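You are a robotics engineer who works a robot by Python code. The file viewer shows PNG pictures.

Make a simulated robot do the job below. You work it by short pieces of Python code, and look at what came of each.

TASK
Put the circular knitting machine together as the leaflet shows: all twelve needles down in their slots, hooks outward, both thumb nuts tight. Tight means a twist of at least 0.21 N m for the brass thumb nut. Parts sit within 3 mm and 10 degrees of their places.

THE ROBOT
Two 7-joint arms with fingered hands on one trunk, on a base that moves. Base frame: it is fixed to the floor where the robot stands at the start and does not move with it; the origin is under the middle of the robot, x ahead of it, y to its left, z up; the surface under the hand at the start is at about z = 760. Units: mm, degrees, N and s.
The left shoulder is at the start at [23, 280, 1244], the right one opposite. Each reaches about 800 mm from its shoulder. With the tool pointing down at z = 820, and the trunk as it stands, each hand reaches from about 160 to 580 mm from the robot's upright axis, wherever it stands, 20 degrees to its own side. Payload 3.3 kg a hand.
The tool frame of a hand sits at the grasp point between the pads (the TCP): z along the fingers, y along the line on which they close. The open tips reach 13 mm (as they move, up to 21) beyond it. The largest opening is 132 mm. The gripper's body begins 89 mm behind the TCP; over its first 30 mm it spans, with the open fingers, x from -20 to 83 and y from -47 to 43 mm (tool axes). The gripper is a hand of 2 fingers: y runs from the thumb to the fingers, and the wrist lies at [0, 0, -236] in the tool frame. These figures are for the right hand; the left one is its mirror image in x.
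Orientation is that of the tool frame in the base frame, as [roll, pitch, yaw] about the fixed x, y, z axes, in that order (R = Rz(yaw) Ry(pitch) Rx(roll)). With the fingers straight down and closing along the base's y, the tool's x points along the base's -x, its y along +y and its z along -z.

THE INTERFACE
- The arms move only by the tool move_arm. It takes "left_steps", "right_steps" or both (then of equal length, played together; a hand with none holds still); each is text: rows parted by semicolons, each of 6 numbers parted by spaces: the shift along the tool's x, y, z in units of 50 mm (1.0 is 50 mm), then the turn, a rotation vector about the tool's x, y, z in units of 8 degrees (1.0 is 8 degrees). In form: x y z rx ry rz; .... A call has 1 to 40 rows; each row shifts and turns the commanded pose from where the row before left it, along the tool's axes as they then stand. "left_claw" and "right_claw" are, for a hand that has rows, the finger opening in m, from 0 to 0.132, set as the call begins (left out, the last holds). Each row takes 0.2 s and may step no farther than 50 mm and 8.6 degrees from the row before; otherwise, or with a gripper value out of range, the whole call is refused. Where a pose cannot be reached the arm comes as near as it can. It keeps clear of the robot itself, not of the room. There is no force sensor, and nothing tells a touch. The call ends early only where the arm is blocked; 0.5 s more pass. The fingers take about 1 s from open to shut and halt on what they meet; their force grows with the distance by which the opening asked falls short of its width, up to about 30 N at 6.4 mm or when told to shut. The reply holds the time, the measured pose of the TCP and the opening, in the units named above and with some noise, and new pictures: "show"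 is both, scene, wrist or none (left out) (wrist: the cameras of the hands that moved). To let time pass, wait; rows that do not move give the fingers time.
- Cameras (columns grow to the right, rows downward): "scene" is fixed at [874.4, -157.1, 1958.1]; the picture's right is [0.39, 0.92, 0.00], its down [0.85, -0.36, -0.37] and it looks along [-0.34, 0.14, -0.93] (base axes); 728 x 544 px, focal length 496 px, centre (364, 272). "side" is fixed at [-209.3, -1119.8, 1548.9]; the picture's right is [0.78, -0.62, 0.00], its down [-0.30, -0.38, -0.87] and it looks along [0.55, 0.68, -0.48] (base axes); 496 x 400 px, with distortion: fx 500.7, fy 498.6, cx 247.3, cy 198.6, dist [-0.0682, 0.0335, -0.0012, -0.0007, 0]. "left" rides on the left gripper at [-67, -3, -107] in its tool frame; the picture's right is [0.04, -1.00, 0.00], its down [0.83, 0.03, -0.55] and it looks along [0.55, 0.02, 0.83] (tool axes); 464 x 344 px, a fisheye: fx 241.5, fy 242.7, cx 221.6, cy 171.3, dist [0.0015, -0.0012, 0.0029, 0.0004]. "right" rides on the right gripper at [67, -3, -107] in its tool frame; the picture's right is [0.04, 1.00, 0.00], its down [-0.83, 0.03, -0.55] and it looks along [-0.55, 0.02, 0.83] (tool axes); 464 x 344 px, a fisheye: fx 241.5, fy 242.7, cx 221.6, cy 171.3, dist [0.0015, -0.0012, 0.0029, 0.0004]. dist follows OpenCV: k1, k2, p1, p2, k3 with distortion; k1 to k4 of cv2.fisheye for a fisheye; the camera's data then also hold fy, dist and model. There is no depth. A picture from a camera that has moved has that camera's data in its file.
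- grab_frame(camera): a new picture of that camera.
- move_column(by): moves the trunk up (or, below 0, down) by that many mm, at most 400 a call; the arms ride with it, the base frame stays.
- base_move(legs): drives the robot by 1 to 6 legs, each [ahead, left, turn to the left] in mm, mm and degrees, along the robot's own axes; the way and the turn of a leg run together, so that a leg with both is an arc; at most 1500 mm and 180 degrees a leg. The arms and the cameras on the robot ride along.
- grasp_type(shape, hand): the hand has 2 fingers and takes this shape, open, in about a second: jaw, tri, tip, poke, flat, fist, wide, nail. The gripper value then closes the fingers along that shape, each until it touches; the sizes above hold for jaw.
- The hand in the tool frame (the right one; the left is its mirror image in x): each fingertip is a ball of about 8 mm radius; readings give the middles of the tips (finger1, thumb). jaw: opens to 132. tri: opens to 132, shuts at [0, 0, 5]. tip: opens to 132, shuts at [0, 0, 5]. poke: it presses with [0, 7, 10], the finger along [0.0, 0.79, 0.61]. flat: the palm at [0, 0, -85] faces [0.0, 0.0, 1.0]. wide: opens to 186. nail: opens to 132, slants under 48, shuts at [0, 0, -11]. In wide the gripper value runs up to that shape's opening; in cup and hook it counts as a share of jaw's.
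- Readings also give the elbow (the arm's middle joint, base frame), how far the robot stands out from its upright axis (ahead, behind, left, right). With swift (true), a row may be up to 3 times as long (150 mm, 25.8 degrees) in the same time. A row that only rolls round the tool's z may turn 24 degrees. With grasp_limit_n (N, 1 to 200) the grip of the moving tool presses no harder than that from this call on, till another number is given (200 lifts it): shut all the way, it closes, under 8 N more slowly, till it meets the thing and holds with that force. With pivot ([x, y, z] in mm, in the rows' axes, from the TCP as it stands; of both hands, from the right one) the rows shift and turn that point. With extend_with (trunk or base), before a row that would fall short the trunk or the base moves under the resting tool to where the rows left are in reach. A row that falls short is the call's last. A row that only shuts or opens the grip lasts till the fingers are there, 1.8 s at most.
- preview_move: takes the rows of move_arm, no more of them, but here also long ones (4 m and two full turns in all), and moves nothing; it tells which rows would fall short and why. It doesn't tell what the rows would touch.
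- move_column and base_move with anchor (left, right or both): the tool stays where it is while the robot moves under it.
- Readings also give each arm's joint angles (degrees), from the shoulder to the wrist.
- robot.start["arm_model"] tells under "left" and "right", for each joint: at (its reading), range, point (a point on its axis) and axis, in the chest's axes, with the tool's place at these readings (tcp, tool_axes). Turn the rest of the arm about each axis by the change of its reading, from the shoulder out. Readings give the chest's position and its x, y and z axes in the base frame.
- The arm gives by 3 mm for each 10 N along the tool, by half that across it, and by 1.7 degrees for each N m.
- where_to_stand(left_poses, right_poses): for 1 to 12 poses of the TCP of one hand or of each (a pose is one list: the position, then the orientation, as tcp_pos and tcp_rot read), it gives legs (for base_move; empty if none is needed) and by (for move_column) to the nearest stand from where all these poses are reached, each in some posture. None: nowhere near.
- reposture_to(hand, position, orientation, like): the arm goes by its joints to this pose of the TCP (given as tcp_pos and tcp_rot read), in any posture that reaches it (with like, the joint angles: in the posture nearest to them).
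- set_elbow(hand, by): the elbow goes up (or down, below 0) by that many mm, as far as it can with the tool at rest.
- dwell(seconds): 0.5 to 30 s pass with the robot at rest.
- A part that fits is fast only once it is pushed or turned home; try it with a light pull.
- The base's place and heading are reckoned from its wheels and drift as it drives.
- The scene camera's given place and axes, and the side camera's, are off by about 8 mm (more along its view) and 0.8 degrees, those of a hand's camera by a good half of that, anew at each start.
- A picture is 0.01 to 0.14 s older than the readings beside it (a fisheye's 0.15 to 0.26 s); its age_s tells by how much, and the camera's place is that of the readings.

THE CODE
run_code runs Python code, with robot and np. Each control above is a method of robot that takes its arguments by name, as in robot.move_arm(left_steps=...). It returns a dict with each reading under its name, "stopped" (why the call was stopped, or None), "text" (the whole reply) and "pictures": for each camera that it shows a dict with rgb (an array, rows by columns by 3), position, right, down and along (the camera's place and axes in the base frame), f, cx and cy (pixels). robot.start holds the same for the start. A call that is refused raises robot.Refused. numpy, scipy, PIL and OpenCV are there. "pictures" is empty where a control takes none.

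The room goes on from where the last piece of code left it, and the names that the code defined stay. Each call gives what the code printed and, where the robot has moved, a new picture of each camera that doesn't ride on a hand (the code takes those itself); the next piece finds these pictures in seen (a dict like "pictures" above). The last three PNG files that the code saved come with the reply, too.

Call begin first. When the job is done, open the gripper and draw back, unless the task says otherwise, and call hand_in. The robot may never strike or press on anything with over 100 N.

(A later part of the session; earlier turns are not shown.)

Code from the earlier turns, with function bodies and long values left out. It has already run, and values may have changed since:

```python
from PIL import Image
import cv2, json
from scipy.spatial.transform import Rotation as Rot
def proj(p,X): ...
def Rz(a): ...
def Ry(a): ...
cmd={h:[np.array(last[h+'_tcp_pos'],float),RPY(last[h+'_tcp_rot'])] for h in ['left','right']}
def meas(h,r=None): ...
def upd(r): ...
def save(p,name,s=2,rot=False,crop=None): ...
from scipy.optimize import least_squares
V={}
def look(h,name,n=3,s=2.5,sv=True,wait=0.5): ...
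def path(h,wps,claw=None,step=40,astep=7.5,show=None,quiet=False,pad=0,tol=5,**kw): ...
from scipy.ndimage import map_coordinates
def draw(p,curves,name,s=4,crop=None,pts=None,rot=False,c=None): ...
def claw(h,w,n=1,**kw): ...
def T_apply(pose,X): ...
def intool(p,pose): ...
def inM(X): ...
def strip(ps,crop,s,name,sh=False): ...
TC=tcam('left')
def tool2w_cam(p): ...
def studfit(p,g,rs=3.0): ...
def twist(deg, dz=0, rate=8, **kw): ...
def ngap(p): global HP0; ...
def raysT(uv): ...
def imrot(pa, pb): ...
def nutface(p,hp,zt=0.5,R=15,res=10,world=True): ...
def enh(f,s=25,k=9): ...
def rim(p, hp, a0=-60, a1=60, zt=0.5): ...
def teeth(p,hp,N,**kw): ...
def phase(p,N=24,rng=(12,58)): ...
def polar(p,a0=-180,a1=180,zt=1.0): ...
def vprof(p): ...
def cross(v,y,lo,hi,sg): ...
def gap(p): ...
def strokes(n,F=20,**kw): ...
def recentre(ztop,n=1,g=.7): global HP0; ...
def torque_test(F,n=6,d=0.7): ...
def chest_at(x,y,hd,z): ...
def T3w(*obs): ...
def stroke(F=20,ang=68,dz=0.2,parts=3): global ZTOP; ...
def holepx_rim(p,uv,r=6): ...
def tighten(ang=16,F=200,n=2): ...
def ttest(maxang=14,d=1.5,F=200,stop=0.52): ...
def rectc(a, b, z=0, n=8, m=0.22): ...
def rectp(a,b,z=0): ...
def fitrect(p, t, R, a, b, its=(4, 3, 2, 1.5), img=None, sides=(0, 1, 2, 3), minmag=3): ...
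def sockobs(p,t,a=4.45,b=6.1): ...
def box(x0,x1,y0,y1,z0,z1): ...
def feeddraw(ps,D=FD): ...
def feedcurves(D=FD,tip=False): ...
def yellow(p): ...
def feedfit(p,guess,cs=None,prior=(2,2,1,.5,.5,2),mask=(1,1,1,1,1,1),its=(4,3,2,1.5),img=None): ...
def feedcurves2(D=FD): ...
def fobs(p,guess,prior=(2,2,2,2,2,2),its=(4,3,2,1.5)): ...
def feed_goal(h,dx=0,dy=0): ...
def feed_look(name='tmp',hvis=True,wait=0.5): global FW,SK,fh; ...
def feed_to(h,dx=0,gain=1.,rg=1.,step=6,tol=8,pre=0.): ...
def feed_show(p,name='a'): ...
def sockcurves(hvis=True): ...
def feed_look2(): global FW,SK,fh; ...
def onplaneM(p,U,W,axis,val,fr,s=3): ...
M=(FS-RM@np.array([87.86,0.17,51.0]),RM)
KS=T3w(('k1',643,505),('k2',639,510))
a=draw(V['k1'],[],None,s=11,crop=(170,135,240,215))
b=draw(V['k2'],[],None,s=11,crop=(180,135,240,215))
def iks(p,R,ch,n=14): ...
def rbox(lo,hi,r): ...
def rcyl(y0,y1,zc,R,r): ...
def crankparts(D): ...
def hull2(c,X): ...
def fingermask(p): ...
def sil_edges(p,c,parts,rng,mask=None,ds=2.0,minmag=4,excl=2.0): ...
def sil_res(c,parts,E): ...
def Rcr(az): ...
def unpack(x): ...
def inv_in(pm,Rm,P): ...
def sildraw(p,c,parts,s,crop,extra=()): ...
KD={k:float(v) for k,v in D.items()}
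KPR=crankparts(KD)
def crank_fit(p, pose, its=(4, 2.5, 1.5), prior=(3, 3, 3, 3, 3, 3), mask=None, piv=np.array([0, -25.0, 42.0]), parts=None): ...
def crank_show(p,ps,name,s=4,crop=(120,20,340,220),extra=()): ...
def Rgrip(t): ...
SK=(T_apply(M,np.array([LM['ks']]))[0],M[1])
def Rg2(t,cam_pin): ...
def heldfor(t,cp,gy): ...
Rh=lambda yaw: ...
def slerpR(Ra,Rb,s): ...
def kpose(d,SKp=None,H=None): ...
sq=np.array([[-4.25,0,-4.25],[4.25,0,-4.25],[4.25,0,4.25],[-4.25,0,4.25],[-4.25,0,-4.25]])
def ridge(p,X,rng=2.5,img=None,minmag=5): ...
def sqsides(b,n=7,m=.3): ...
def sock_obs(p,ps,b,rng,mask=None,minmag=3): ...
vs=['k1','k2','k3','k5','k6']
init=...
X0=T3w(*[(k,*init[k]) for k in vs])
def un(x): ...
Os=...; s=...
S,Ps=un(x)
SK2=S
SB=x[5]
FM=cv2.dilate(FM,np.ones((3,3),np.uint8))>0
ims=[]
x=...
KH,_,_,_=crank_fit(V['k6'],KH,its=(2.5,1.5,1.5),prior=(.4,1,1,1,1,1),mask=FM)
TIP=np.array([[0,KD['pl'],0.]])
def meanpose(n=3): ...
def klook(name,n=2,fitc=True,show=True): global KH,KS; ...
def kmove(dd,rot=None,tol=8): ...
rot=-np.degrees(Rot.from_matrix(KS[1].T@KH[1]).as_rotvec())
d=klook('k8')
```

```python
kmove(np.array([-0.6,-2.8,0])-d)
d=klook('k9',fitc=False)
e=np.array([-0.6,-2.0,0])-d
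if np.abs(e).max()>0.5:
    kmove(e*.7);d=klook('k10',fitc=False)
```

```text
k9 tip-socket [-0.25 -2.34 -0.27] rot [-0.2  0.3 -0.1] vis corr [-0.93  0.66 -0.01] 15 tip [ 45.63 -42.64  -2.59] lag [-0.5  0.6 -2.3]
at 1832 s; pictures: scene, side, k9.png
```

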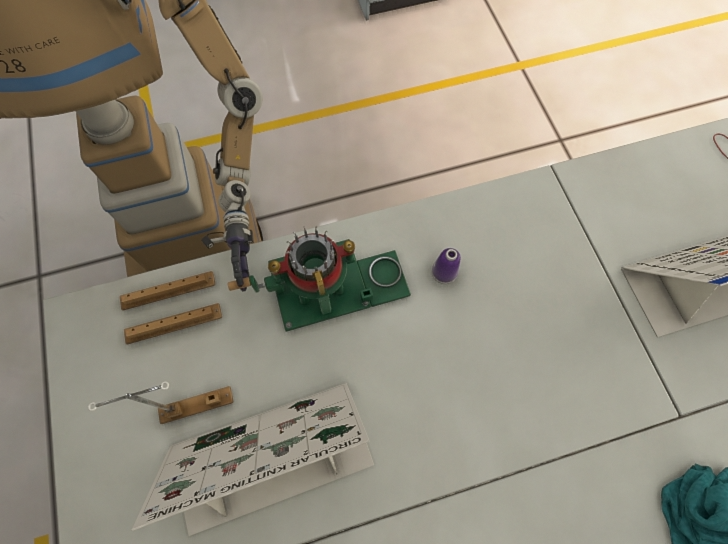

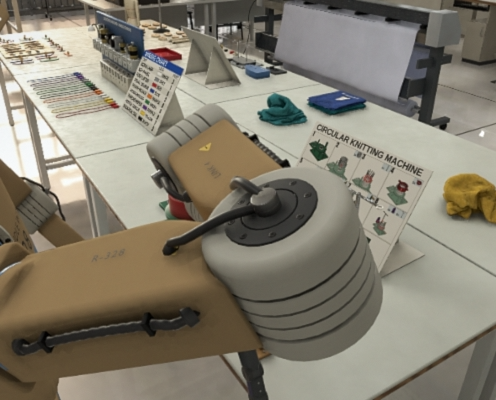

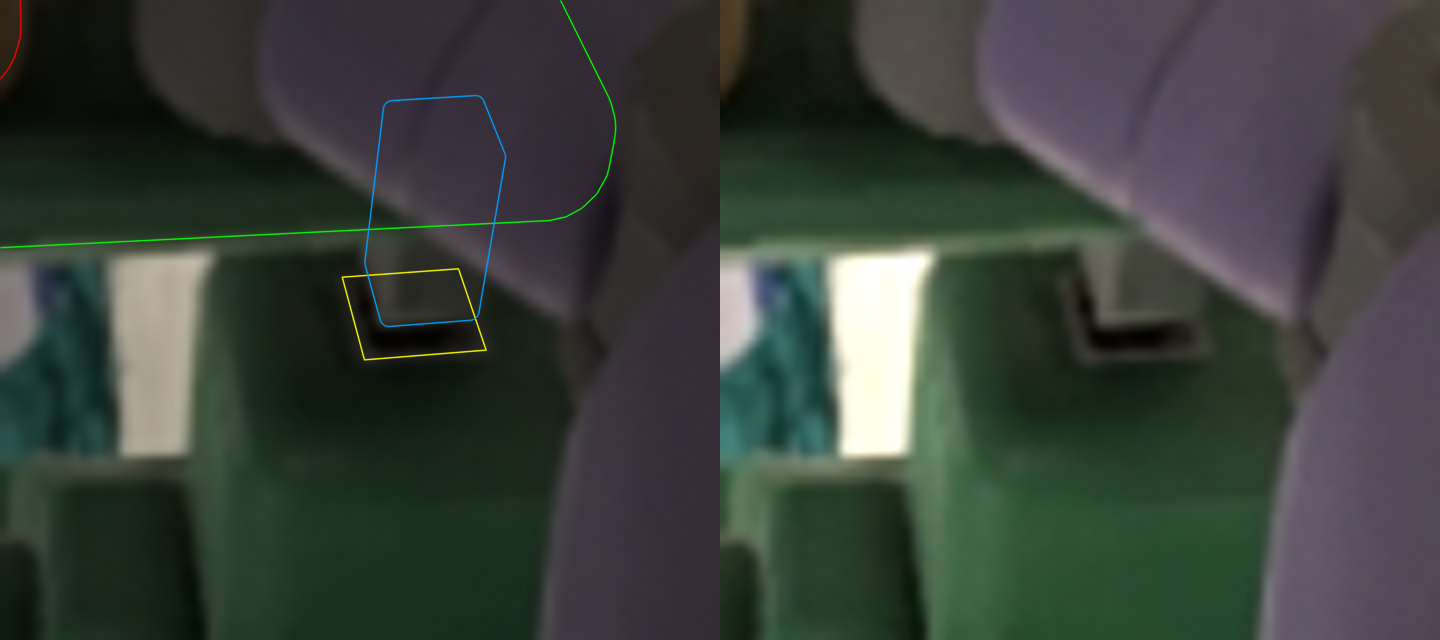

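```python
kmove([0.1,2.2,0.3])
d=klook('k10',fitc=False)
kmove([0.0,2.0,0.0])
d=klook('k11',fitc=False)
strip([V[k] for k in ('k9','k10','k11')],(185,100,315,270),4.5,'o')
```

```text
k10 tip-socket [-0.61 -1.37  0.92] rot [-0.2  0.3 -0.1] vis corr [0. 0. 0.] 3 tip [ 45.63 -42.64  -2.59] lag [-0.1 -1.3 -1.4]
k11 tip-socket [-1.51  1.94  0.33] rot [-0.2  0.3 -0.1] vis corr [0. 0. 0.] 0 tip [ 45.63 -42.64  -2.59] lag [-1.  0. -2.]
at 1836 s; pictures: scene, side, k10.png, k11.png, o.png
```

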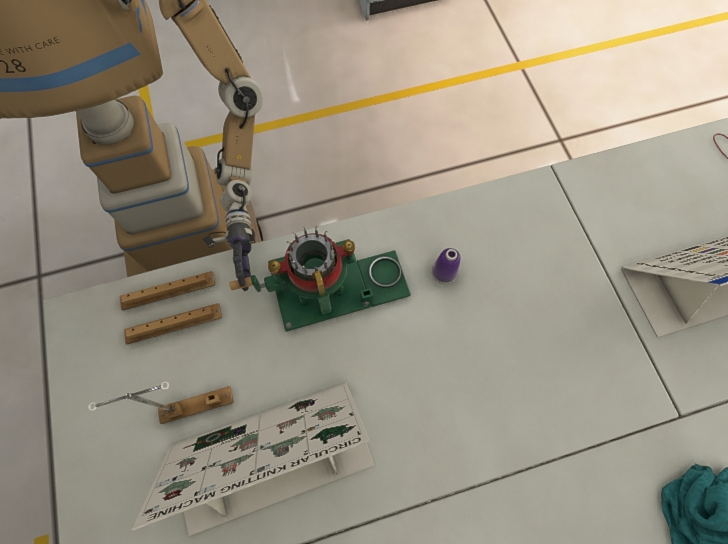

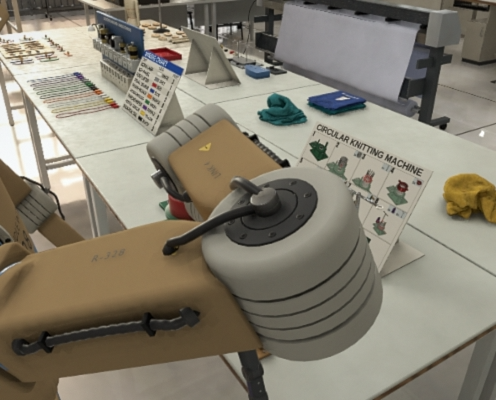

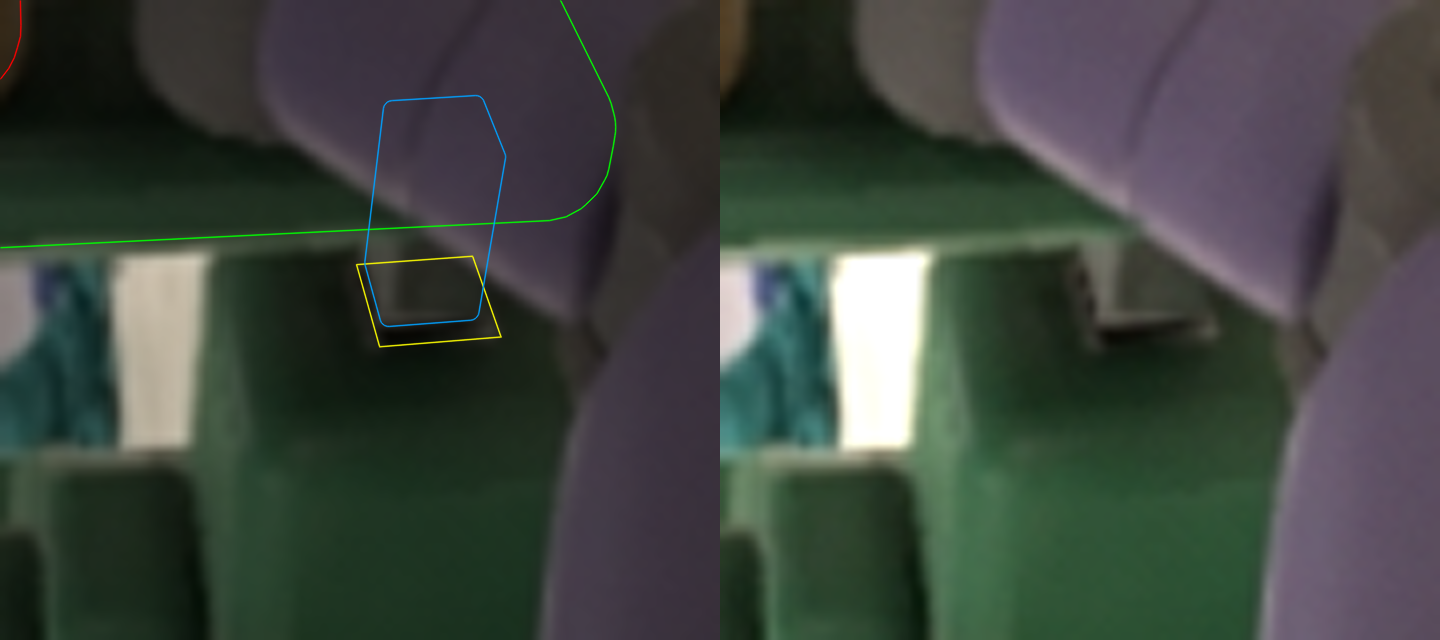

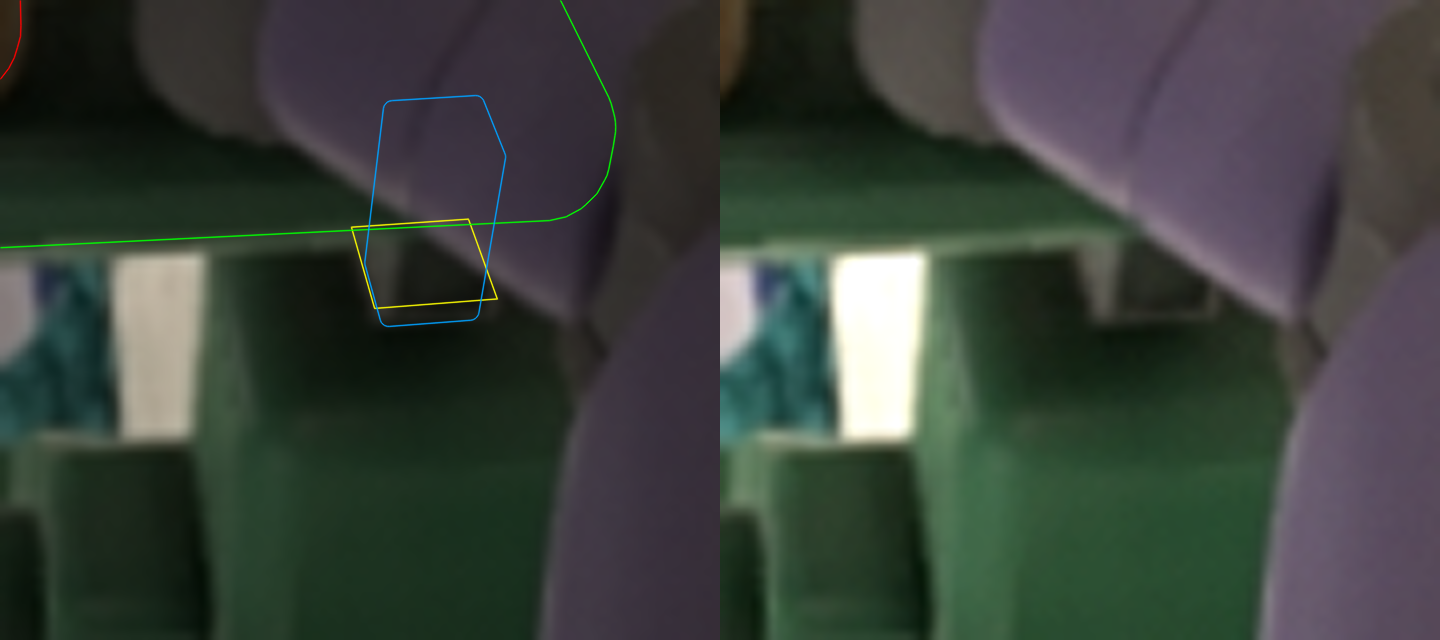

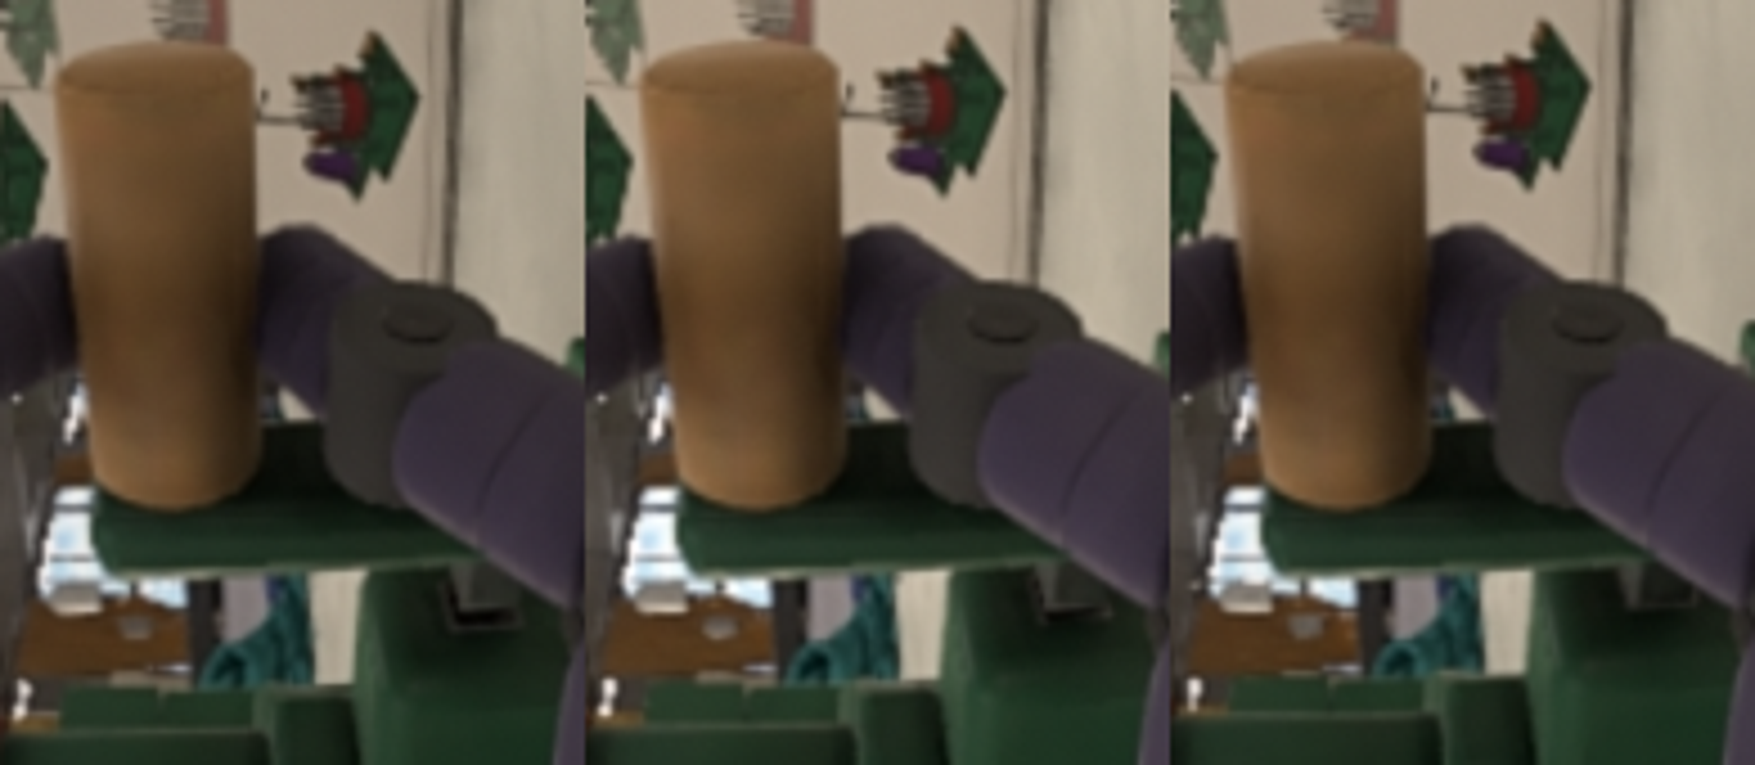

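```python
def kshift(p,ref='k9'):
    a=crank_fit(V[ref],KH,its=(2,1.5),prior=(.15,2,.4,4,2,2),mask=FM,parts=KPR[:2])[1];b=crank_fit(p,KH,its=(4,2,1.5),prior=(.15,2,.4,4,2,2),mask=FM,parts=KPR[:2])[1]
    return b-a
for i in range(2):
    kmove([0,3,0]);d=klook('k%d'%(12+i),fitc=False,show=False);sh=kshift(V['k%d'%(12+i)]);print(sh.round(2))
    if abs(sh[3])>1.5: break
strip([dict(rgb=np.clip(V[k]['rgb']*1.5,0,255).astype(np.uint8)) for k in ('k11','k12','k13')],(185,100,315,270),4.5,'o')
```

```text
k12 tip-socket [-2.18  5.08  1.06] rot [-0.2  0.3 -0.1] vis corr [0. 0. 0.] 0 tip [ 45.63 -42.64  -2.59] lag [-1.6  0.2 -1.3]
[-0.04  0.04  0.38  0.89  0.87  0.21]
k13 tip-socket [-2.    7.86  1.83] rot [-0.2  0.3 -0.1] vis corr [0. 0. 0.] 0 tip [ 45.63 -42.64  -2.59] lag [-1.5 -0.1 -0.5]
[-0.05  0.08  0.43  1.04  0.21  0.09]
at 1840 s; pictures: scene, side, o.png
```

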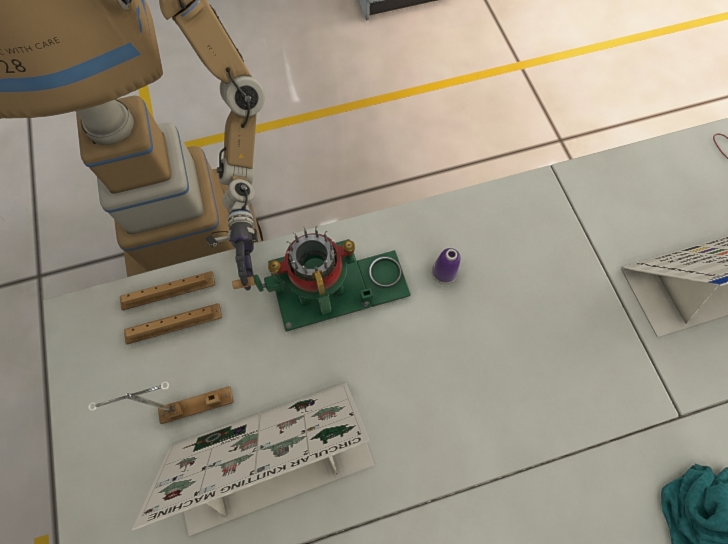

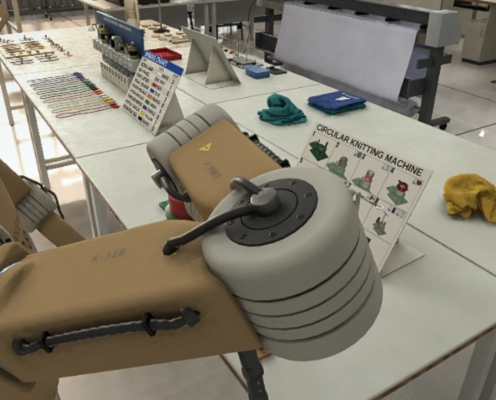

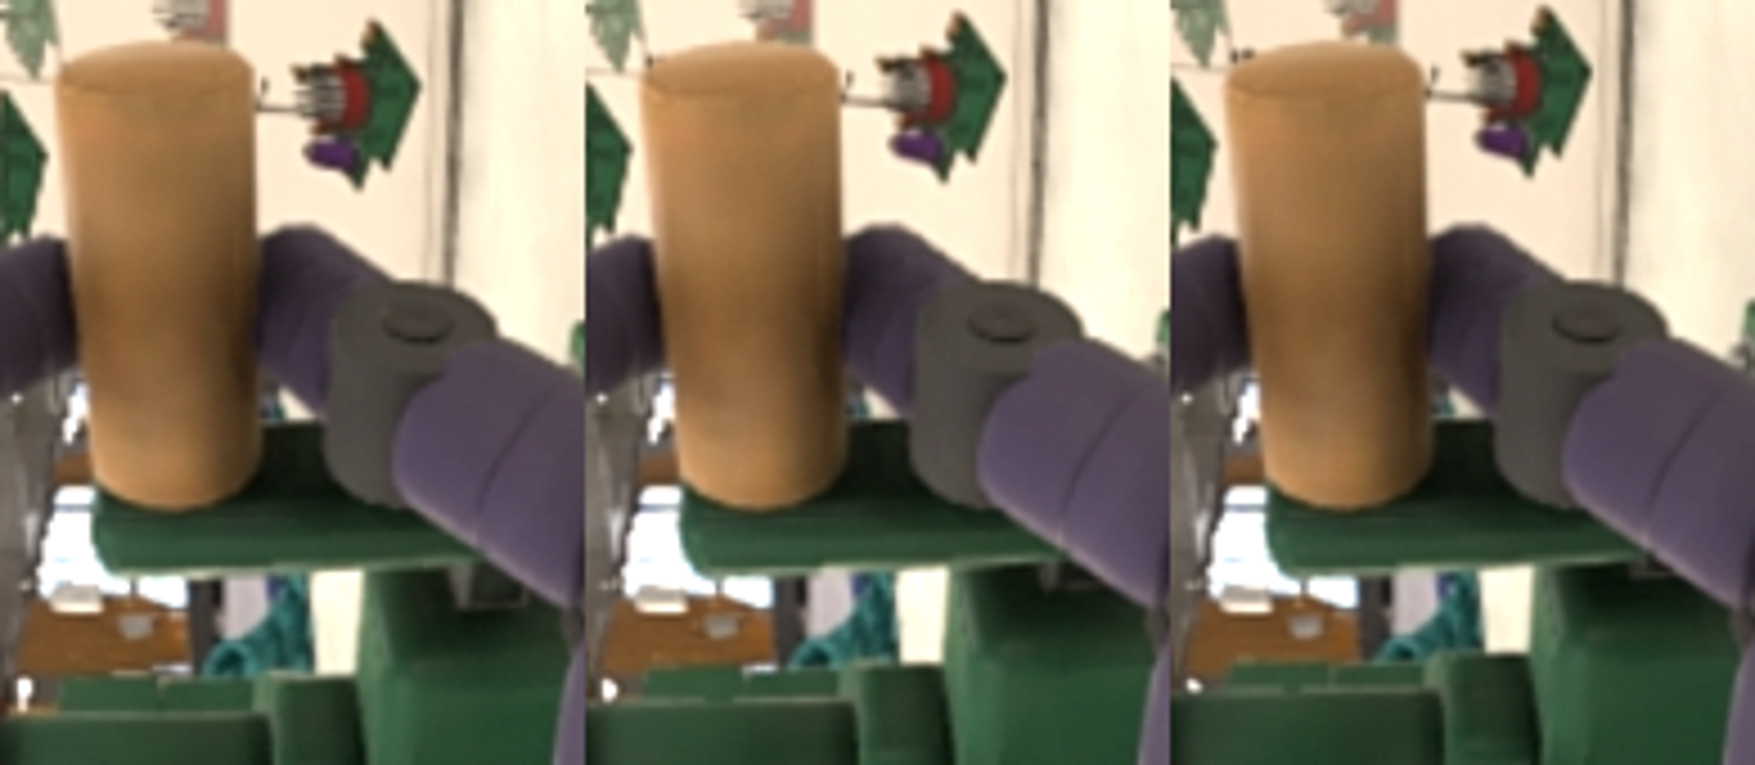

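```python
ks=['k13']
for i in range(4):
    nm='k%d'%(14+i);kmove([0.1,2.3,-0.2]);d=klook(nm,fitc=False,show=False);sh=kshift(V[nm]);print(sh.round(2),imrot(V[ks[-1]],V[nm])[0].round(2));ks.append(nm)
    if abs(sh[3])>2.5 or abs(sh[1])>1: break
strip([dict(rgb=np.clip(V[k]['rgb']*1.5,0,255).astype(np.uint8)) for k in ks[-4:]],(190,100,315,270),3.8,'o')
```

```text
k14 tip-socket [-1.35  8.92  1.06] rot [-0.4  0.4 -0.2] vis corr [0. 0. 0.] 0 tip [ 45.63 -42.64  -2.59] lag [-1.  -1.1 -0.9]
[-0.03  0.02  0.7   1.5  -0.73  0.08] [ 1.01  0.11 -0.39 -0.03  0.19 -0.03]
k15 tip-socket [-0.87 10.71  0.88] rot [-0.2  0.2 -0.2] vis corr [0. 0. 0.] 0 tip [ 45.63 -42.64  -2.59] lag [-0.7 -1.8 -1.1]
[-0.04 -0.06  0.75  1.43 -1.29  0.37] [ 1.22  0.25 -0.22 -0.01  0.27 -0.01]
k16 tip-socket [ 0.24 14.8   0.78] rot [-0.   0.1 -0.2] vis corr [0. 0. 0.] 0 tip [ 45.63 -42.64  -2.59] lag [ 0.3 -0.1 -1.1]
[-0.06 -0.19  0.66  1.19 -0.52  1.38] [0.89 0.38 0.28 0.01 0.19 0.46]
k17 tip-socket [ 0.21 14.39  0.58] rot [ 0.   0.3 -0.4] vis corr [0. 0. 0.] 0 tip [ 45.63 -42.64  -2.59] lag [ 0.1 -2.8 -1.1]
[-0.04 -0.32  0.31  0.88 -0.82  1.98] [0.69 0.05 0.79 0.11 0.07 0.14]
at 1848 s; pictures: scene, side, o.png
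```

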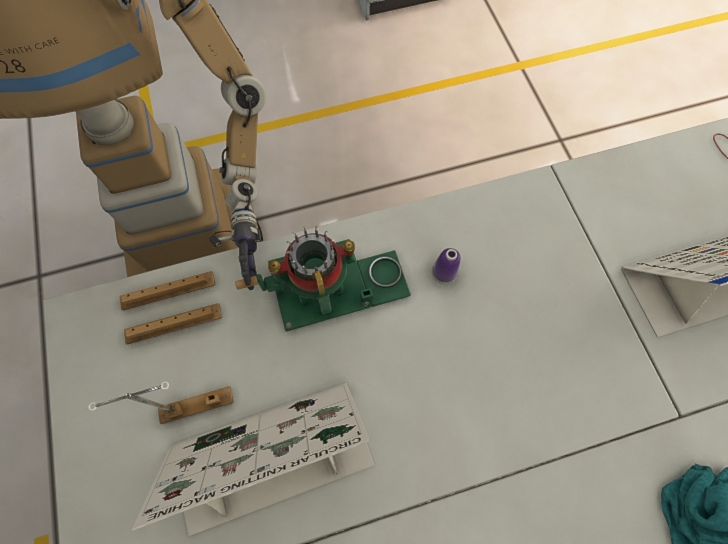

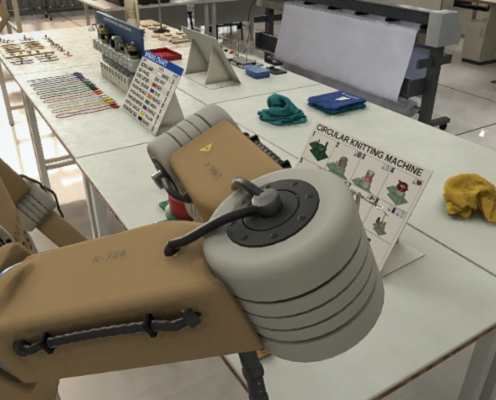

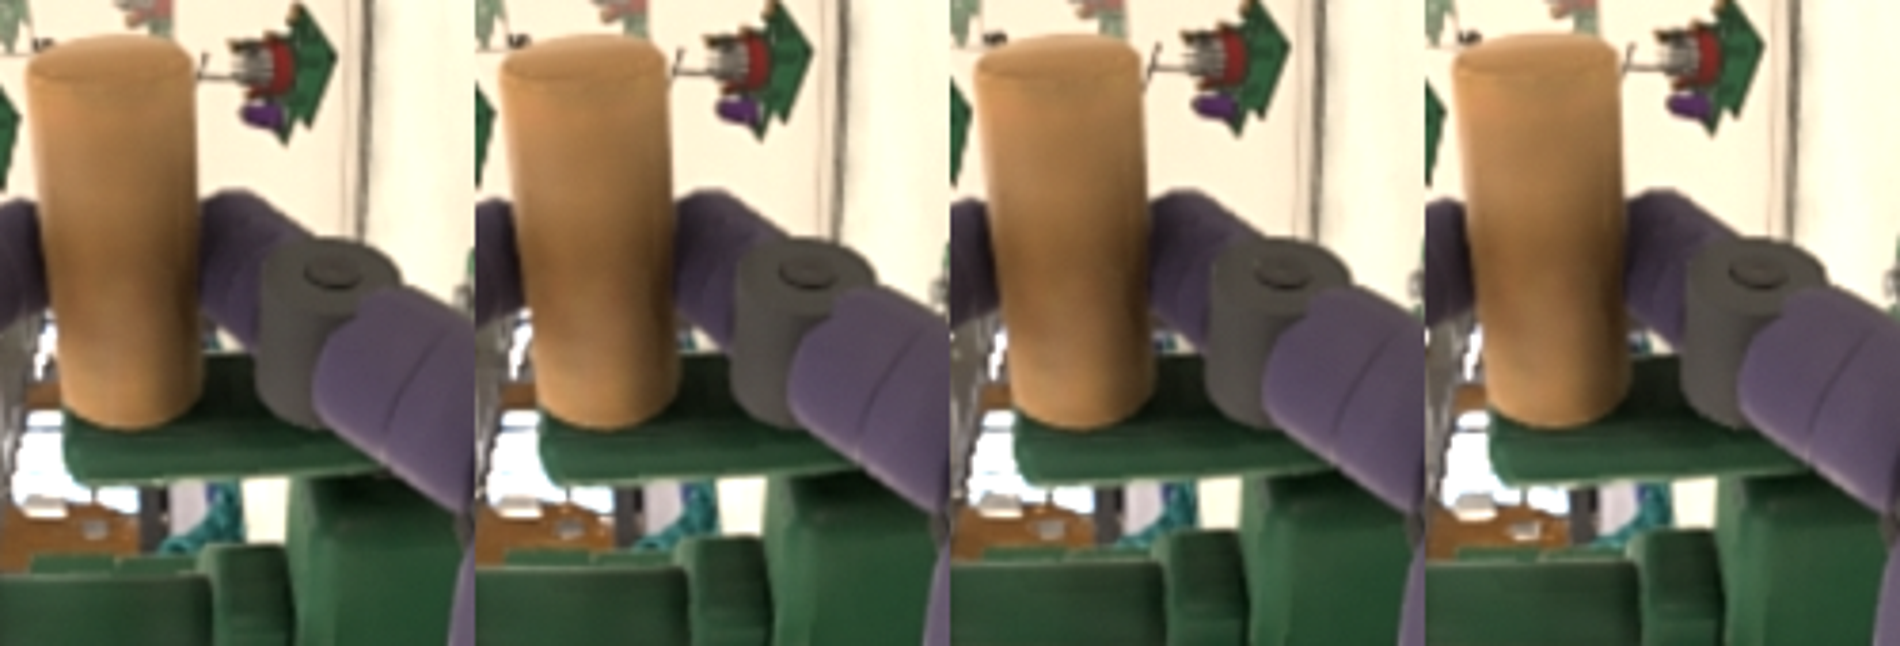

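```python
def kstep(nm,dd):
    kmove(dd);d=klook(nm,fitc=False,show=False);sh=kshift(V[nm]);print('   shift',sh.round(2),'img',imrot(V[ks[-1]],V[nm])[0].round(2));ks.append(nm)
kstep('k18',[0,2,0])
kstep('k19',[0,-4.5,0])
kstep('k20',[0,-3,0])
strip([dict(rgb=np.clip(V[k]['rgb']*1.5,0,255).astype(np.uint8)) for k in ks[-4:]],(190,100,315,270),3.8,'o')
```

```text
k18 tip-socket [ 0.19 14.6   0.72] rot [ 0.   0.4 -0.5] vis corr [0. 0. 0.] 0 tip [ 45.63 -42.64  -2.59] lag [ 0.1 -4.7 -1. ]
   shift [-0.01 -0.47  0.2   0.84 -0.46  2.25] img [ 0.02  0.17 -0.08  0.02 -0.07 -0.01]
k19 tip-socket [ 0.34 14.29  0.56] rot [ 0.1  0.1 -0.1] vis corr [0. 0. 0.] 0 tip [ 45.63 -42.64  -2.59] lag [ 0.3 -0.5 -1.2]
   shift [-2.19 -0.75 -0.81 -1.6   0.93  1.18] img [ 0.13 -0.24  0.4  -0.04  0.12  0.02]
k20 tip-socket [ 0.37 13.74  0.46] rot [0.1 0.1 0.2] vis corr [0. 0. 0.] 0 tip [ 45.63 -42.64  -2.59] lag [ 0.6  1.9 -1.3]
   shift [-1.37 -0.49 -1.51 -2.76  4.59  2.65] img [-0.02 -0.31  0.14  0.07  0.09  0.01]
at 1854 s; pictures: scene, side, o.png
```

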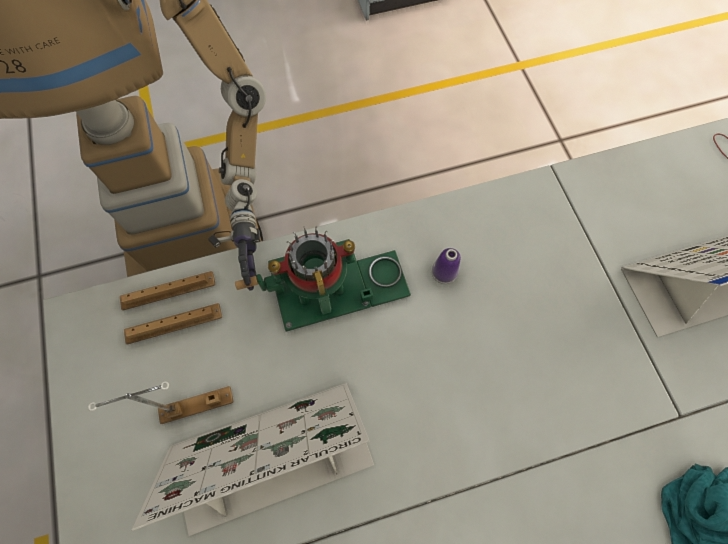

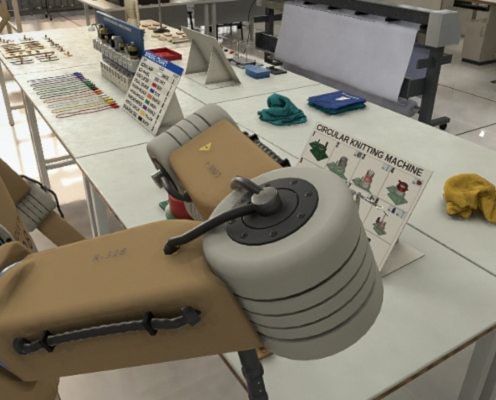

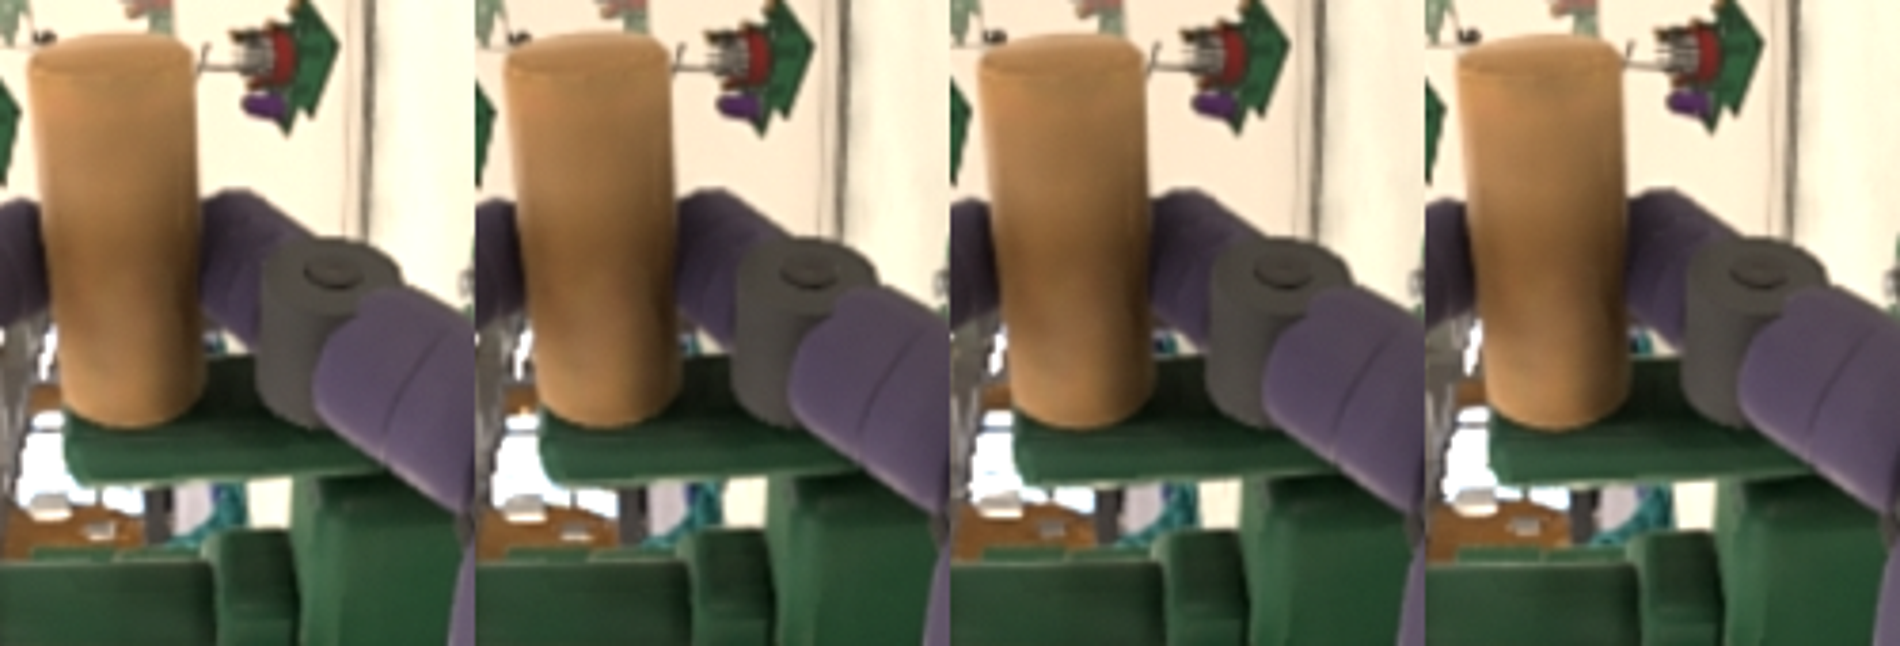

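```python
kmove([0,3.2,0]);p=look('left','k21',sv=False);print(SK2[1].T@(p['tcp'][0]-cmd['left'][0]))
claw('left',44,3)
p=look('left','k22',sv=False)
pc,Rc=cmd['left']
path('left',[(pc+SK2[1]@np.array([-45,-2,0]),Rc)],step=12)
p=look('left','k23',s=3)
strip([dict(rgb=np.clip(V[k]['rgb']*1.5,0,255).astype(np.uint8)) for k in ('k21','k22')],(170,100,335,270),4.5,'o')
```

```text
[ 0.66 -1.09 -1.31]
open 44.3 [[-0.3, 29.5, 5.0], [-0.2, -30.4, 3.5]]  
left pos [ 346.4 -240.1  861.1] rot [88.9 -1.3 76.8] err [-1.14  0.2  -1.18] aerr [0.38 0.03 0.02] open 44.1 q [ 22.  29. -81.  65.  62.  -3.  54.] t 1858.6
at 1859 s; pictures: scene, side, k23.png, o.png
```

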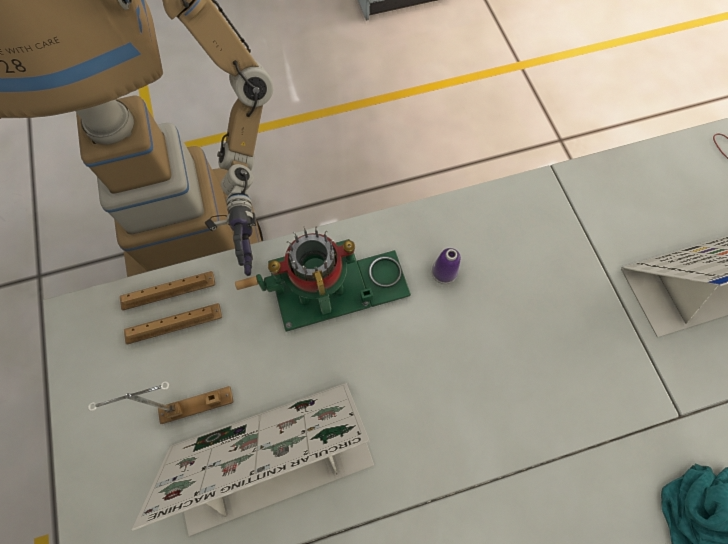

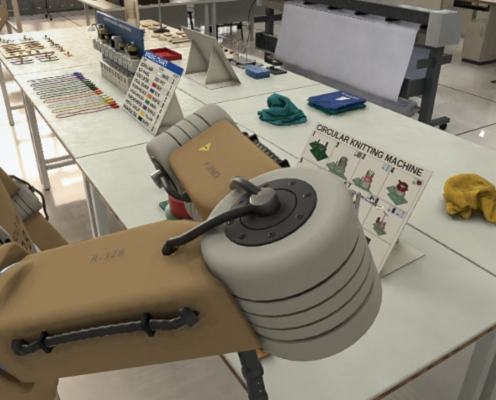

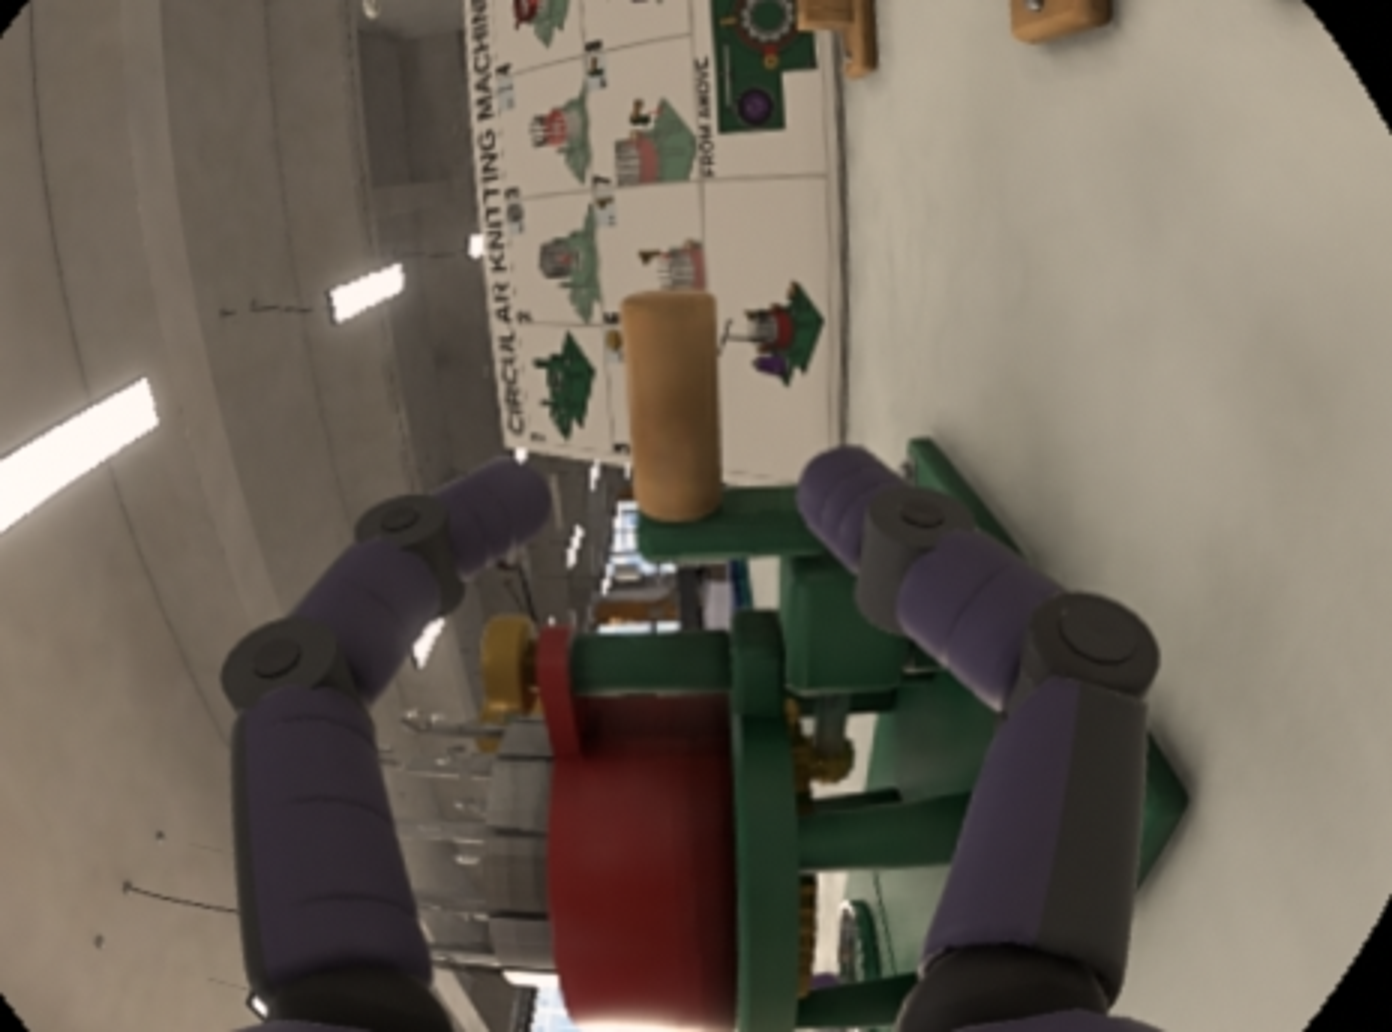

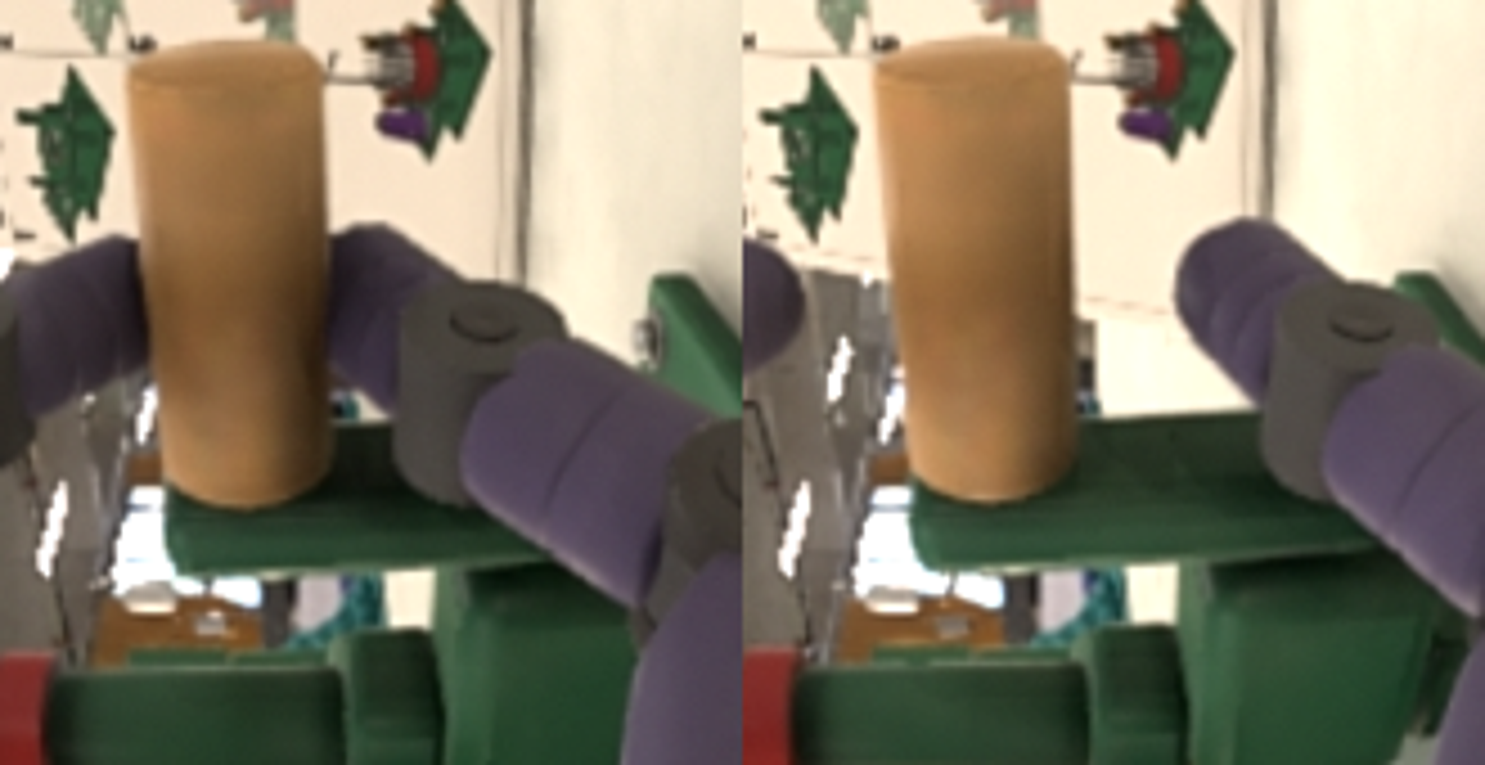

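```python
pc,Rc=cmd['left'];rel_=SK2[1].T@(pc-SK2[0]);print(rel_,SK2[1].T@(pc+Rc@TC['position']-SK2[0]))
cy=(SK2[1].T@(Rc@TC['position']))[1]
path('left',[(SK2[0]+SK2[1]@np.array([-88,rel_[1],42]),Rc),(SK2[0]+SK2[1]@np.array([-88,-cy,30]),Rc)],step=15)
p=look('left','k24',n=4,s=3)
ps=intool(p,SK2);u,v=proj(TC,ps[0])[0].astype(int);print(u,v,SK2[1].T@(tool2w_cam(p)['position']-SK2[0]))
a=sildraw(p,TC,[T_apply(ps,X) for X in KPR],7,(u-80,v-85,u+35,v+45));b=draw(dict(p,rgb=np.clip(p['rgb']*1.5,0,255).astype(np.uint8)),[],None,s=7,crop=(u-80,v-85,u+35,v+45),c=TC)
Image.fromarray(np.hstack([a,b])).save('o.png')
```

```text
[-48.36 -33.39  43.5 ] [-159.11  -90.45   38.3 ]
left pos [ 320.3 -146.4  848.7] rot [88.9 -1.3 76.7] err [ 1.38 -0.59  0.03] aerr [ 0.38  0.03 -0.08] open 44.3 q [ 16.  38. -80.  61.  65.   5.  65.] t 1861.8
258 55 [-197.38   -0.33   24.7 ]
Traceback (most recent call last):
  File "code239", line 6, in <module>
    a=sildraw(p,TC,[T_apply(ps,X) for X in KPR],7,(u-80,v-85,u+35,v+45));b=draw(dict(p,rgb=np.clip(p['rgb']*1.5,0,255).astype(np.uint8)),[],None,s=7,crop=(u-80,v-85,u+35,v+45),c=TC)
  File "code217", line 2, in sildraw
    im=draw(p,list(extra),None,s=s,crop=tuple(crop),c=c).copy()
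       ~~~~^^^^^^^^^^^^^^^^^^^^^^^^^^^^^^^^^^^^^^^^^^^^^
  File "code35", line 10, in draw
    im=cv2.resize(im,None,fx=s,fy=s,interpolation=cv2.INTER_CUBIC).copy()
       ~~~~~~~~~~^^^^^^^^^^^^^^^^^^^^^^^^^^^^^^^^^^^^^^^^^^^^^^^^^
cv2.error: OpenCV(4.12.0) /io/opencv/modules/imgproc/src/resize.cpp:4208: error: (-215:Assertion failed) !ssize.empty() in function 'resize'
at 1862 s; pictures: scene, side, k24.png
```

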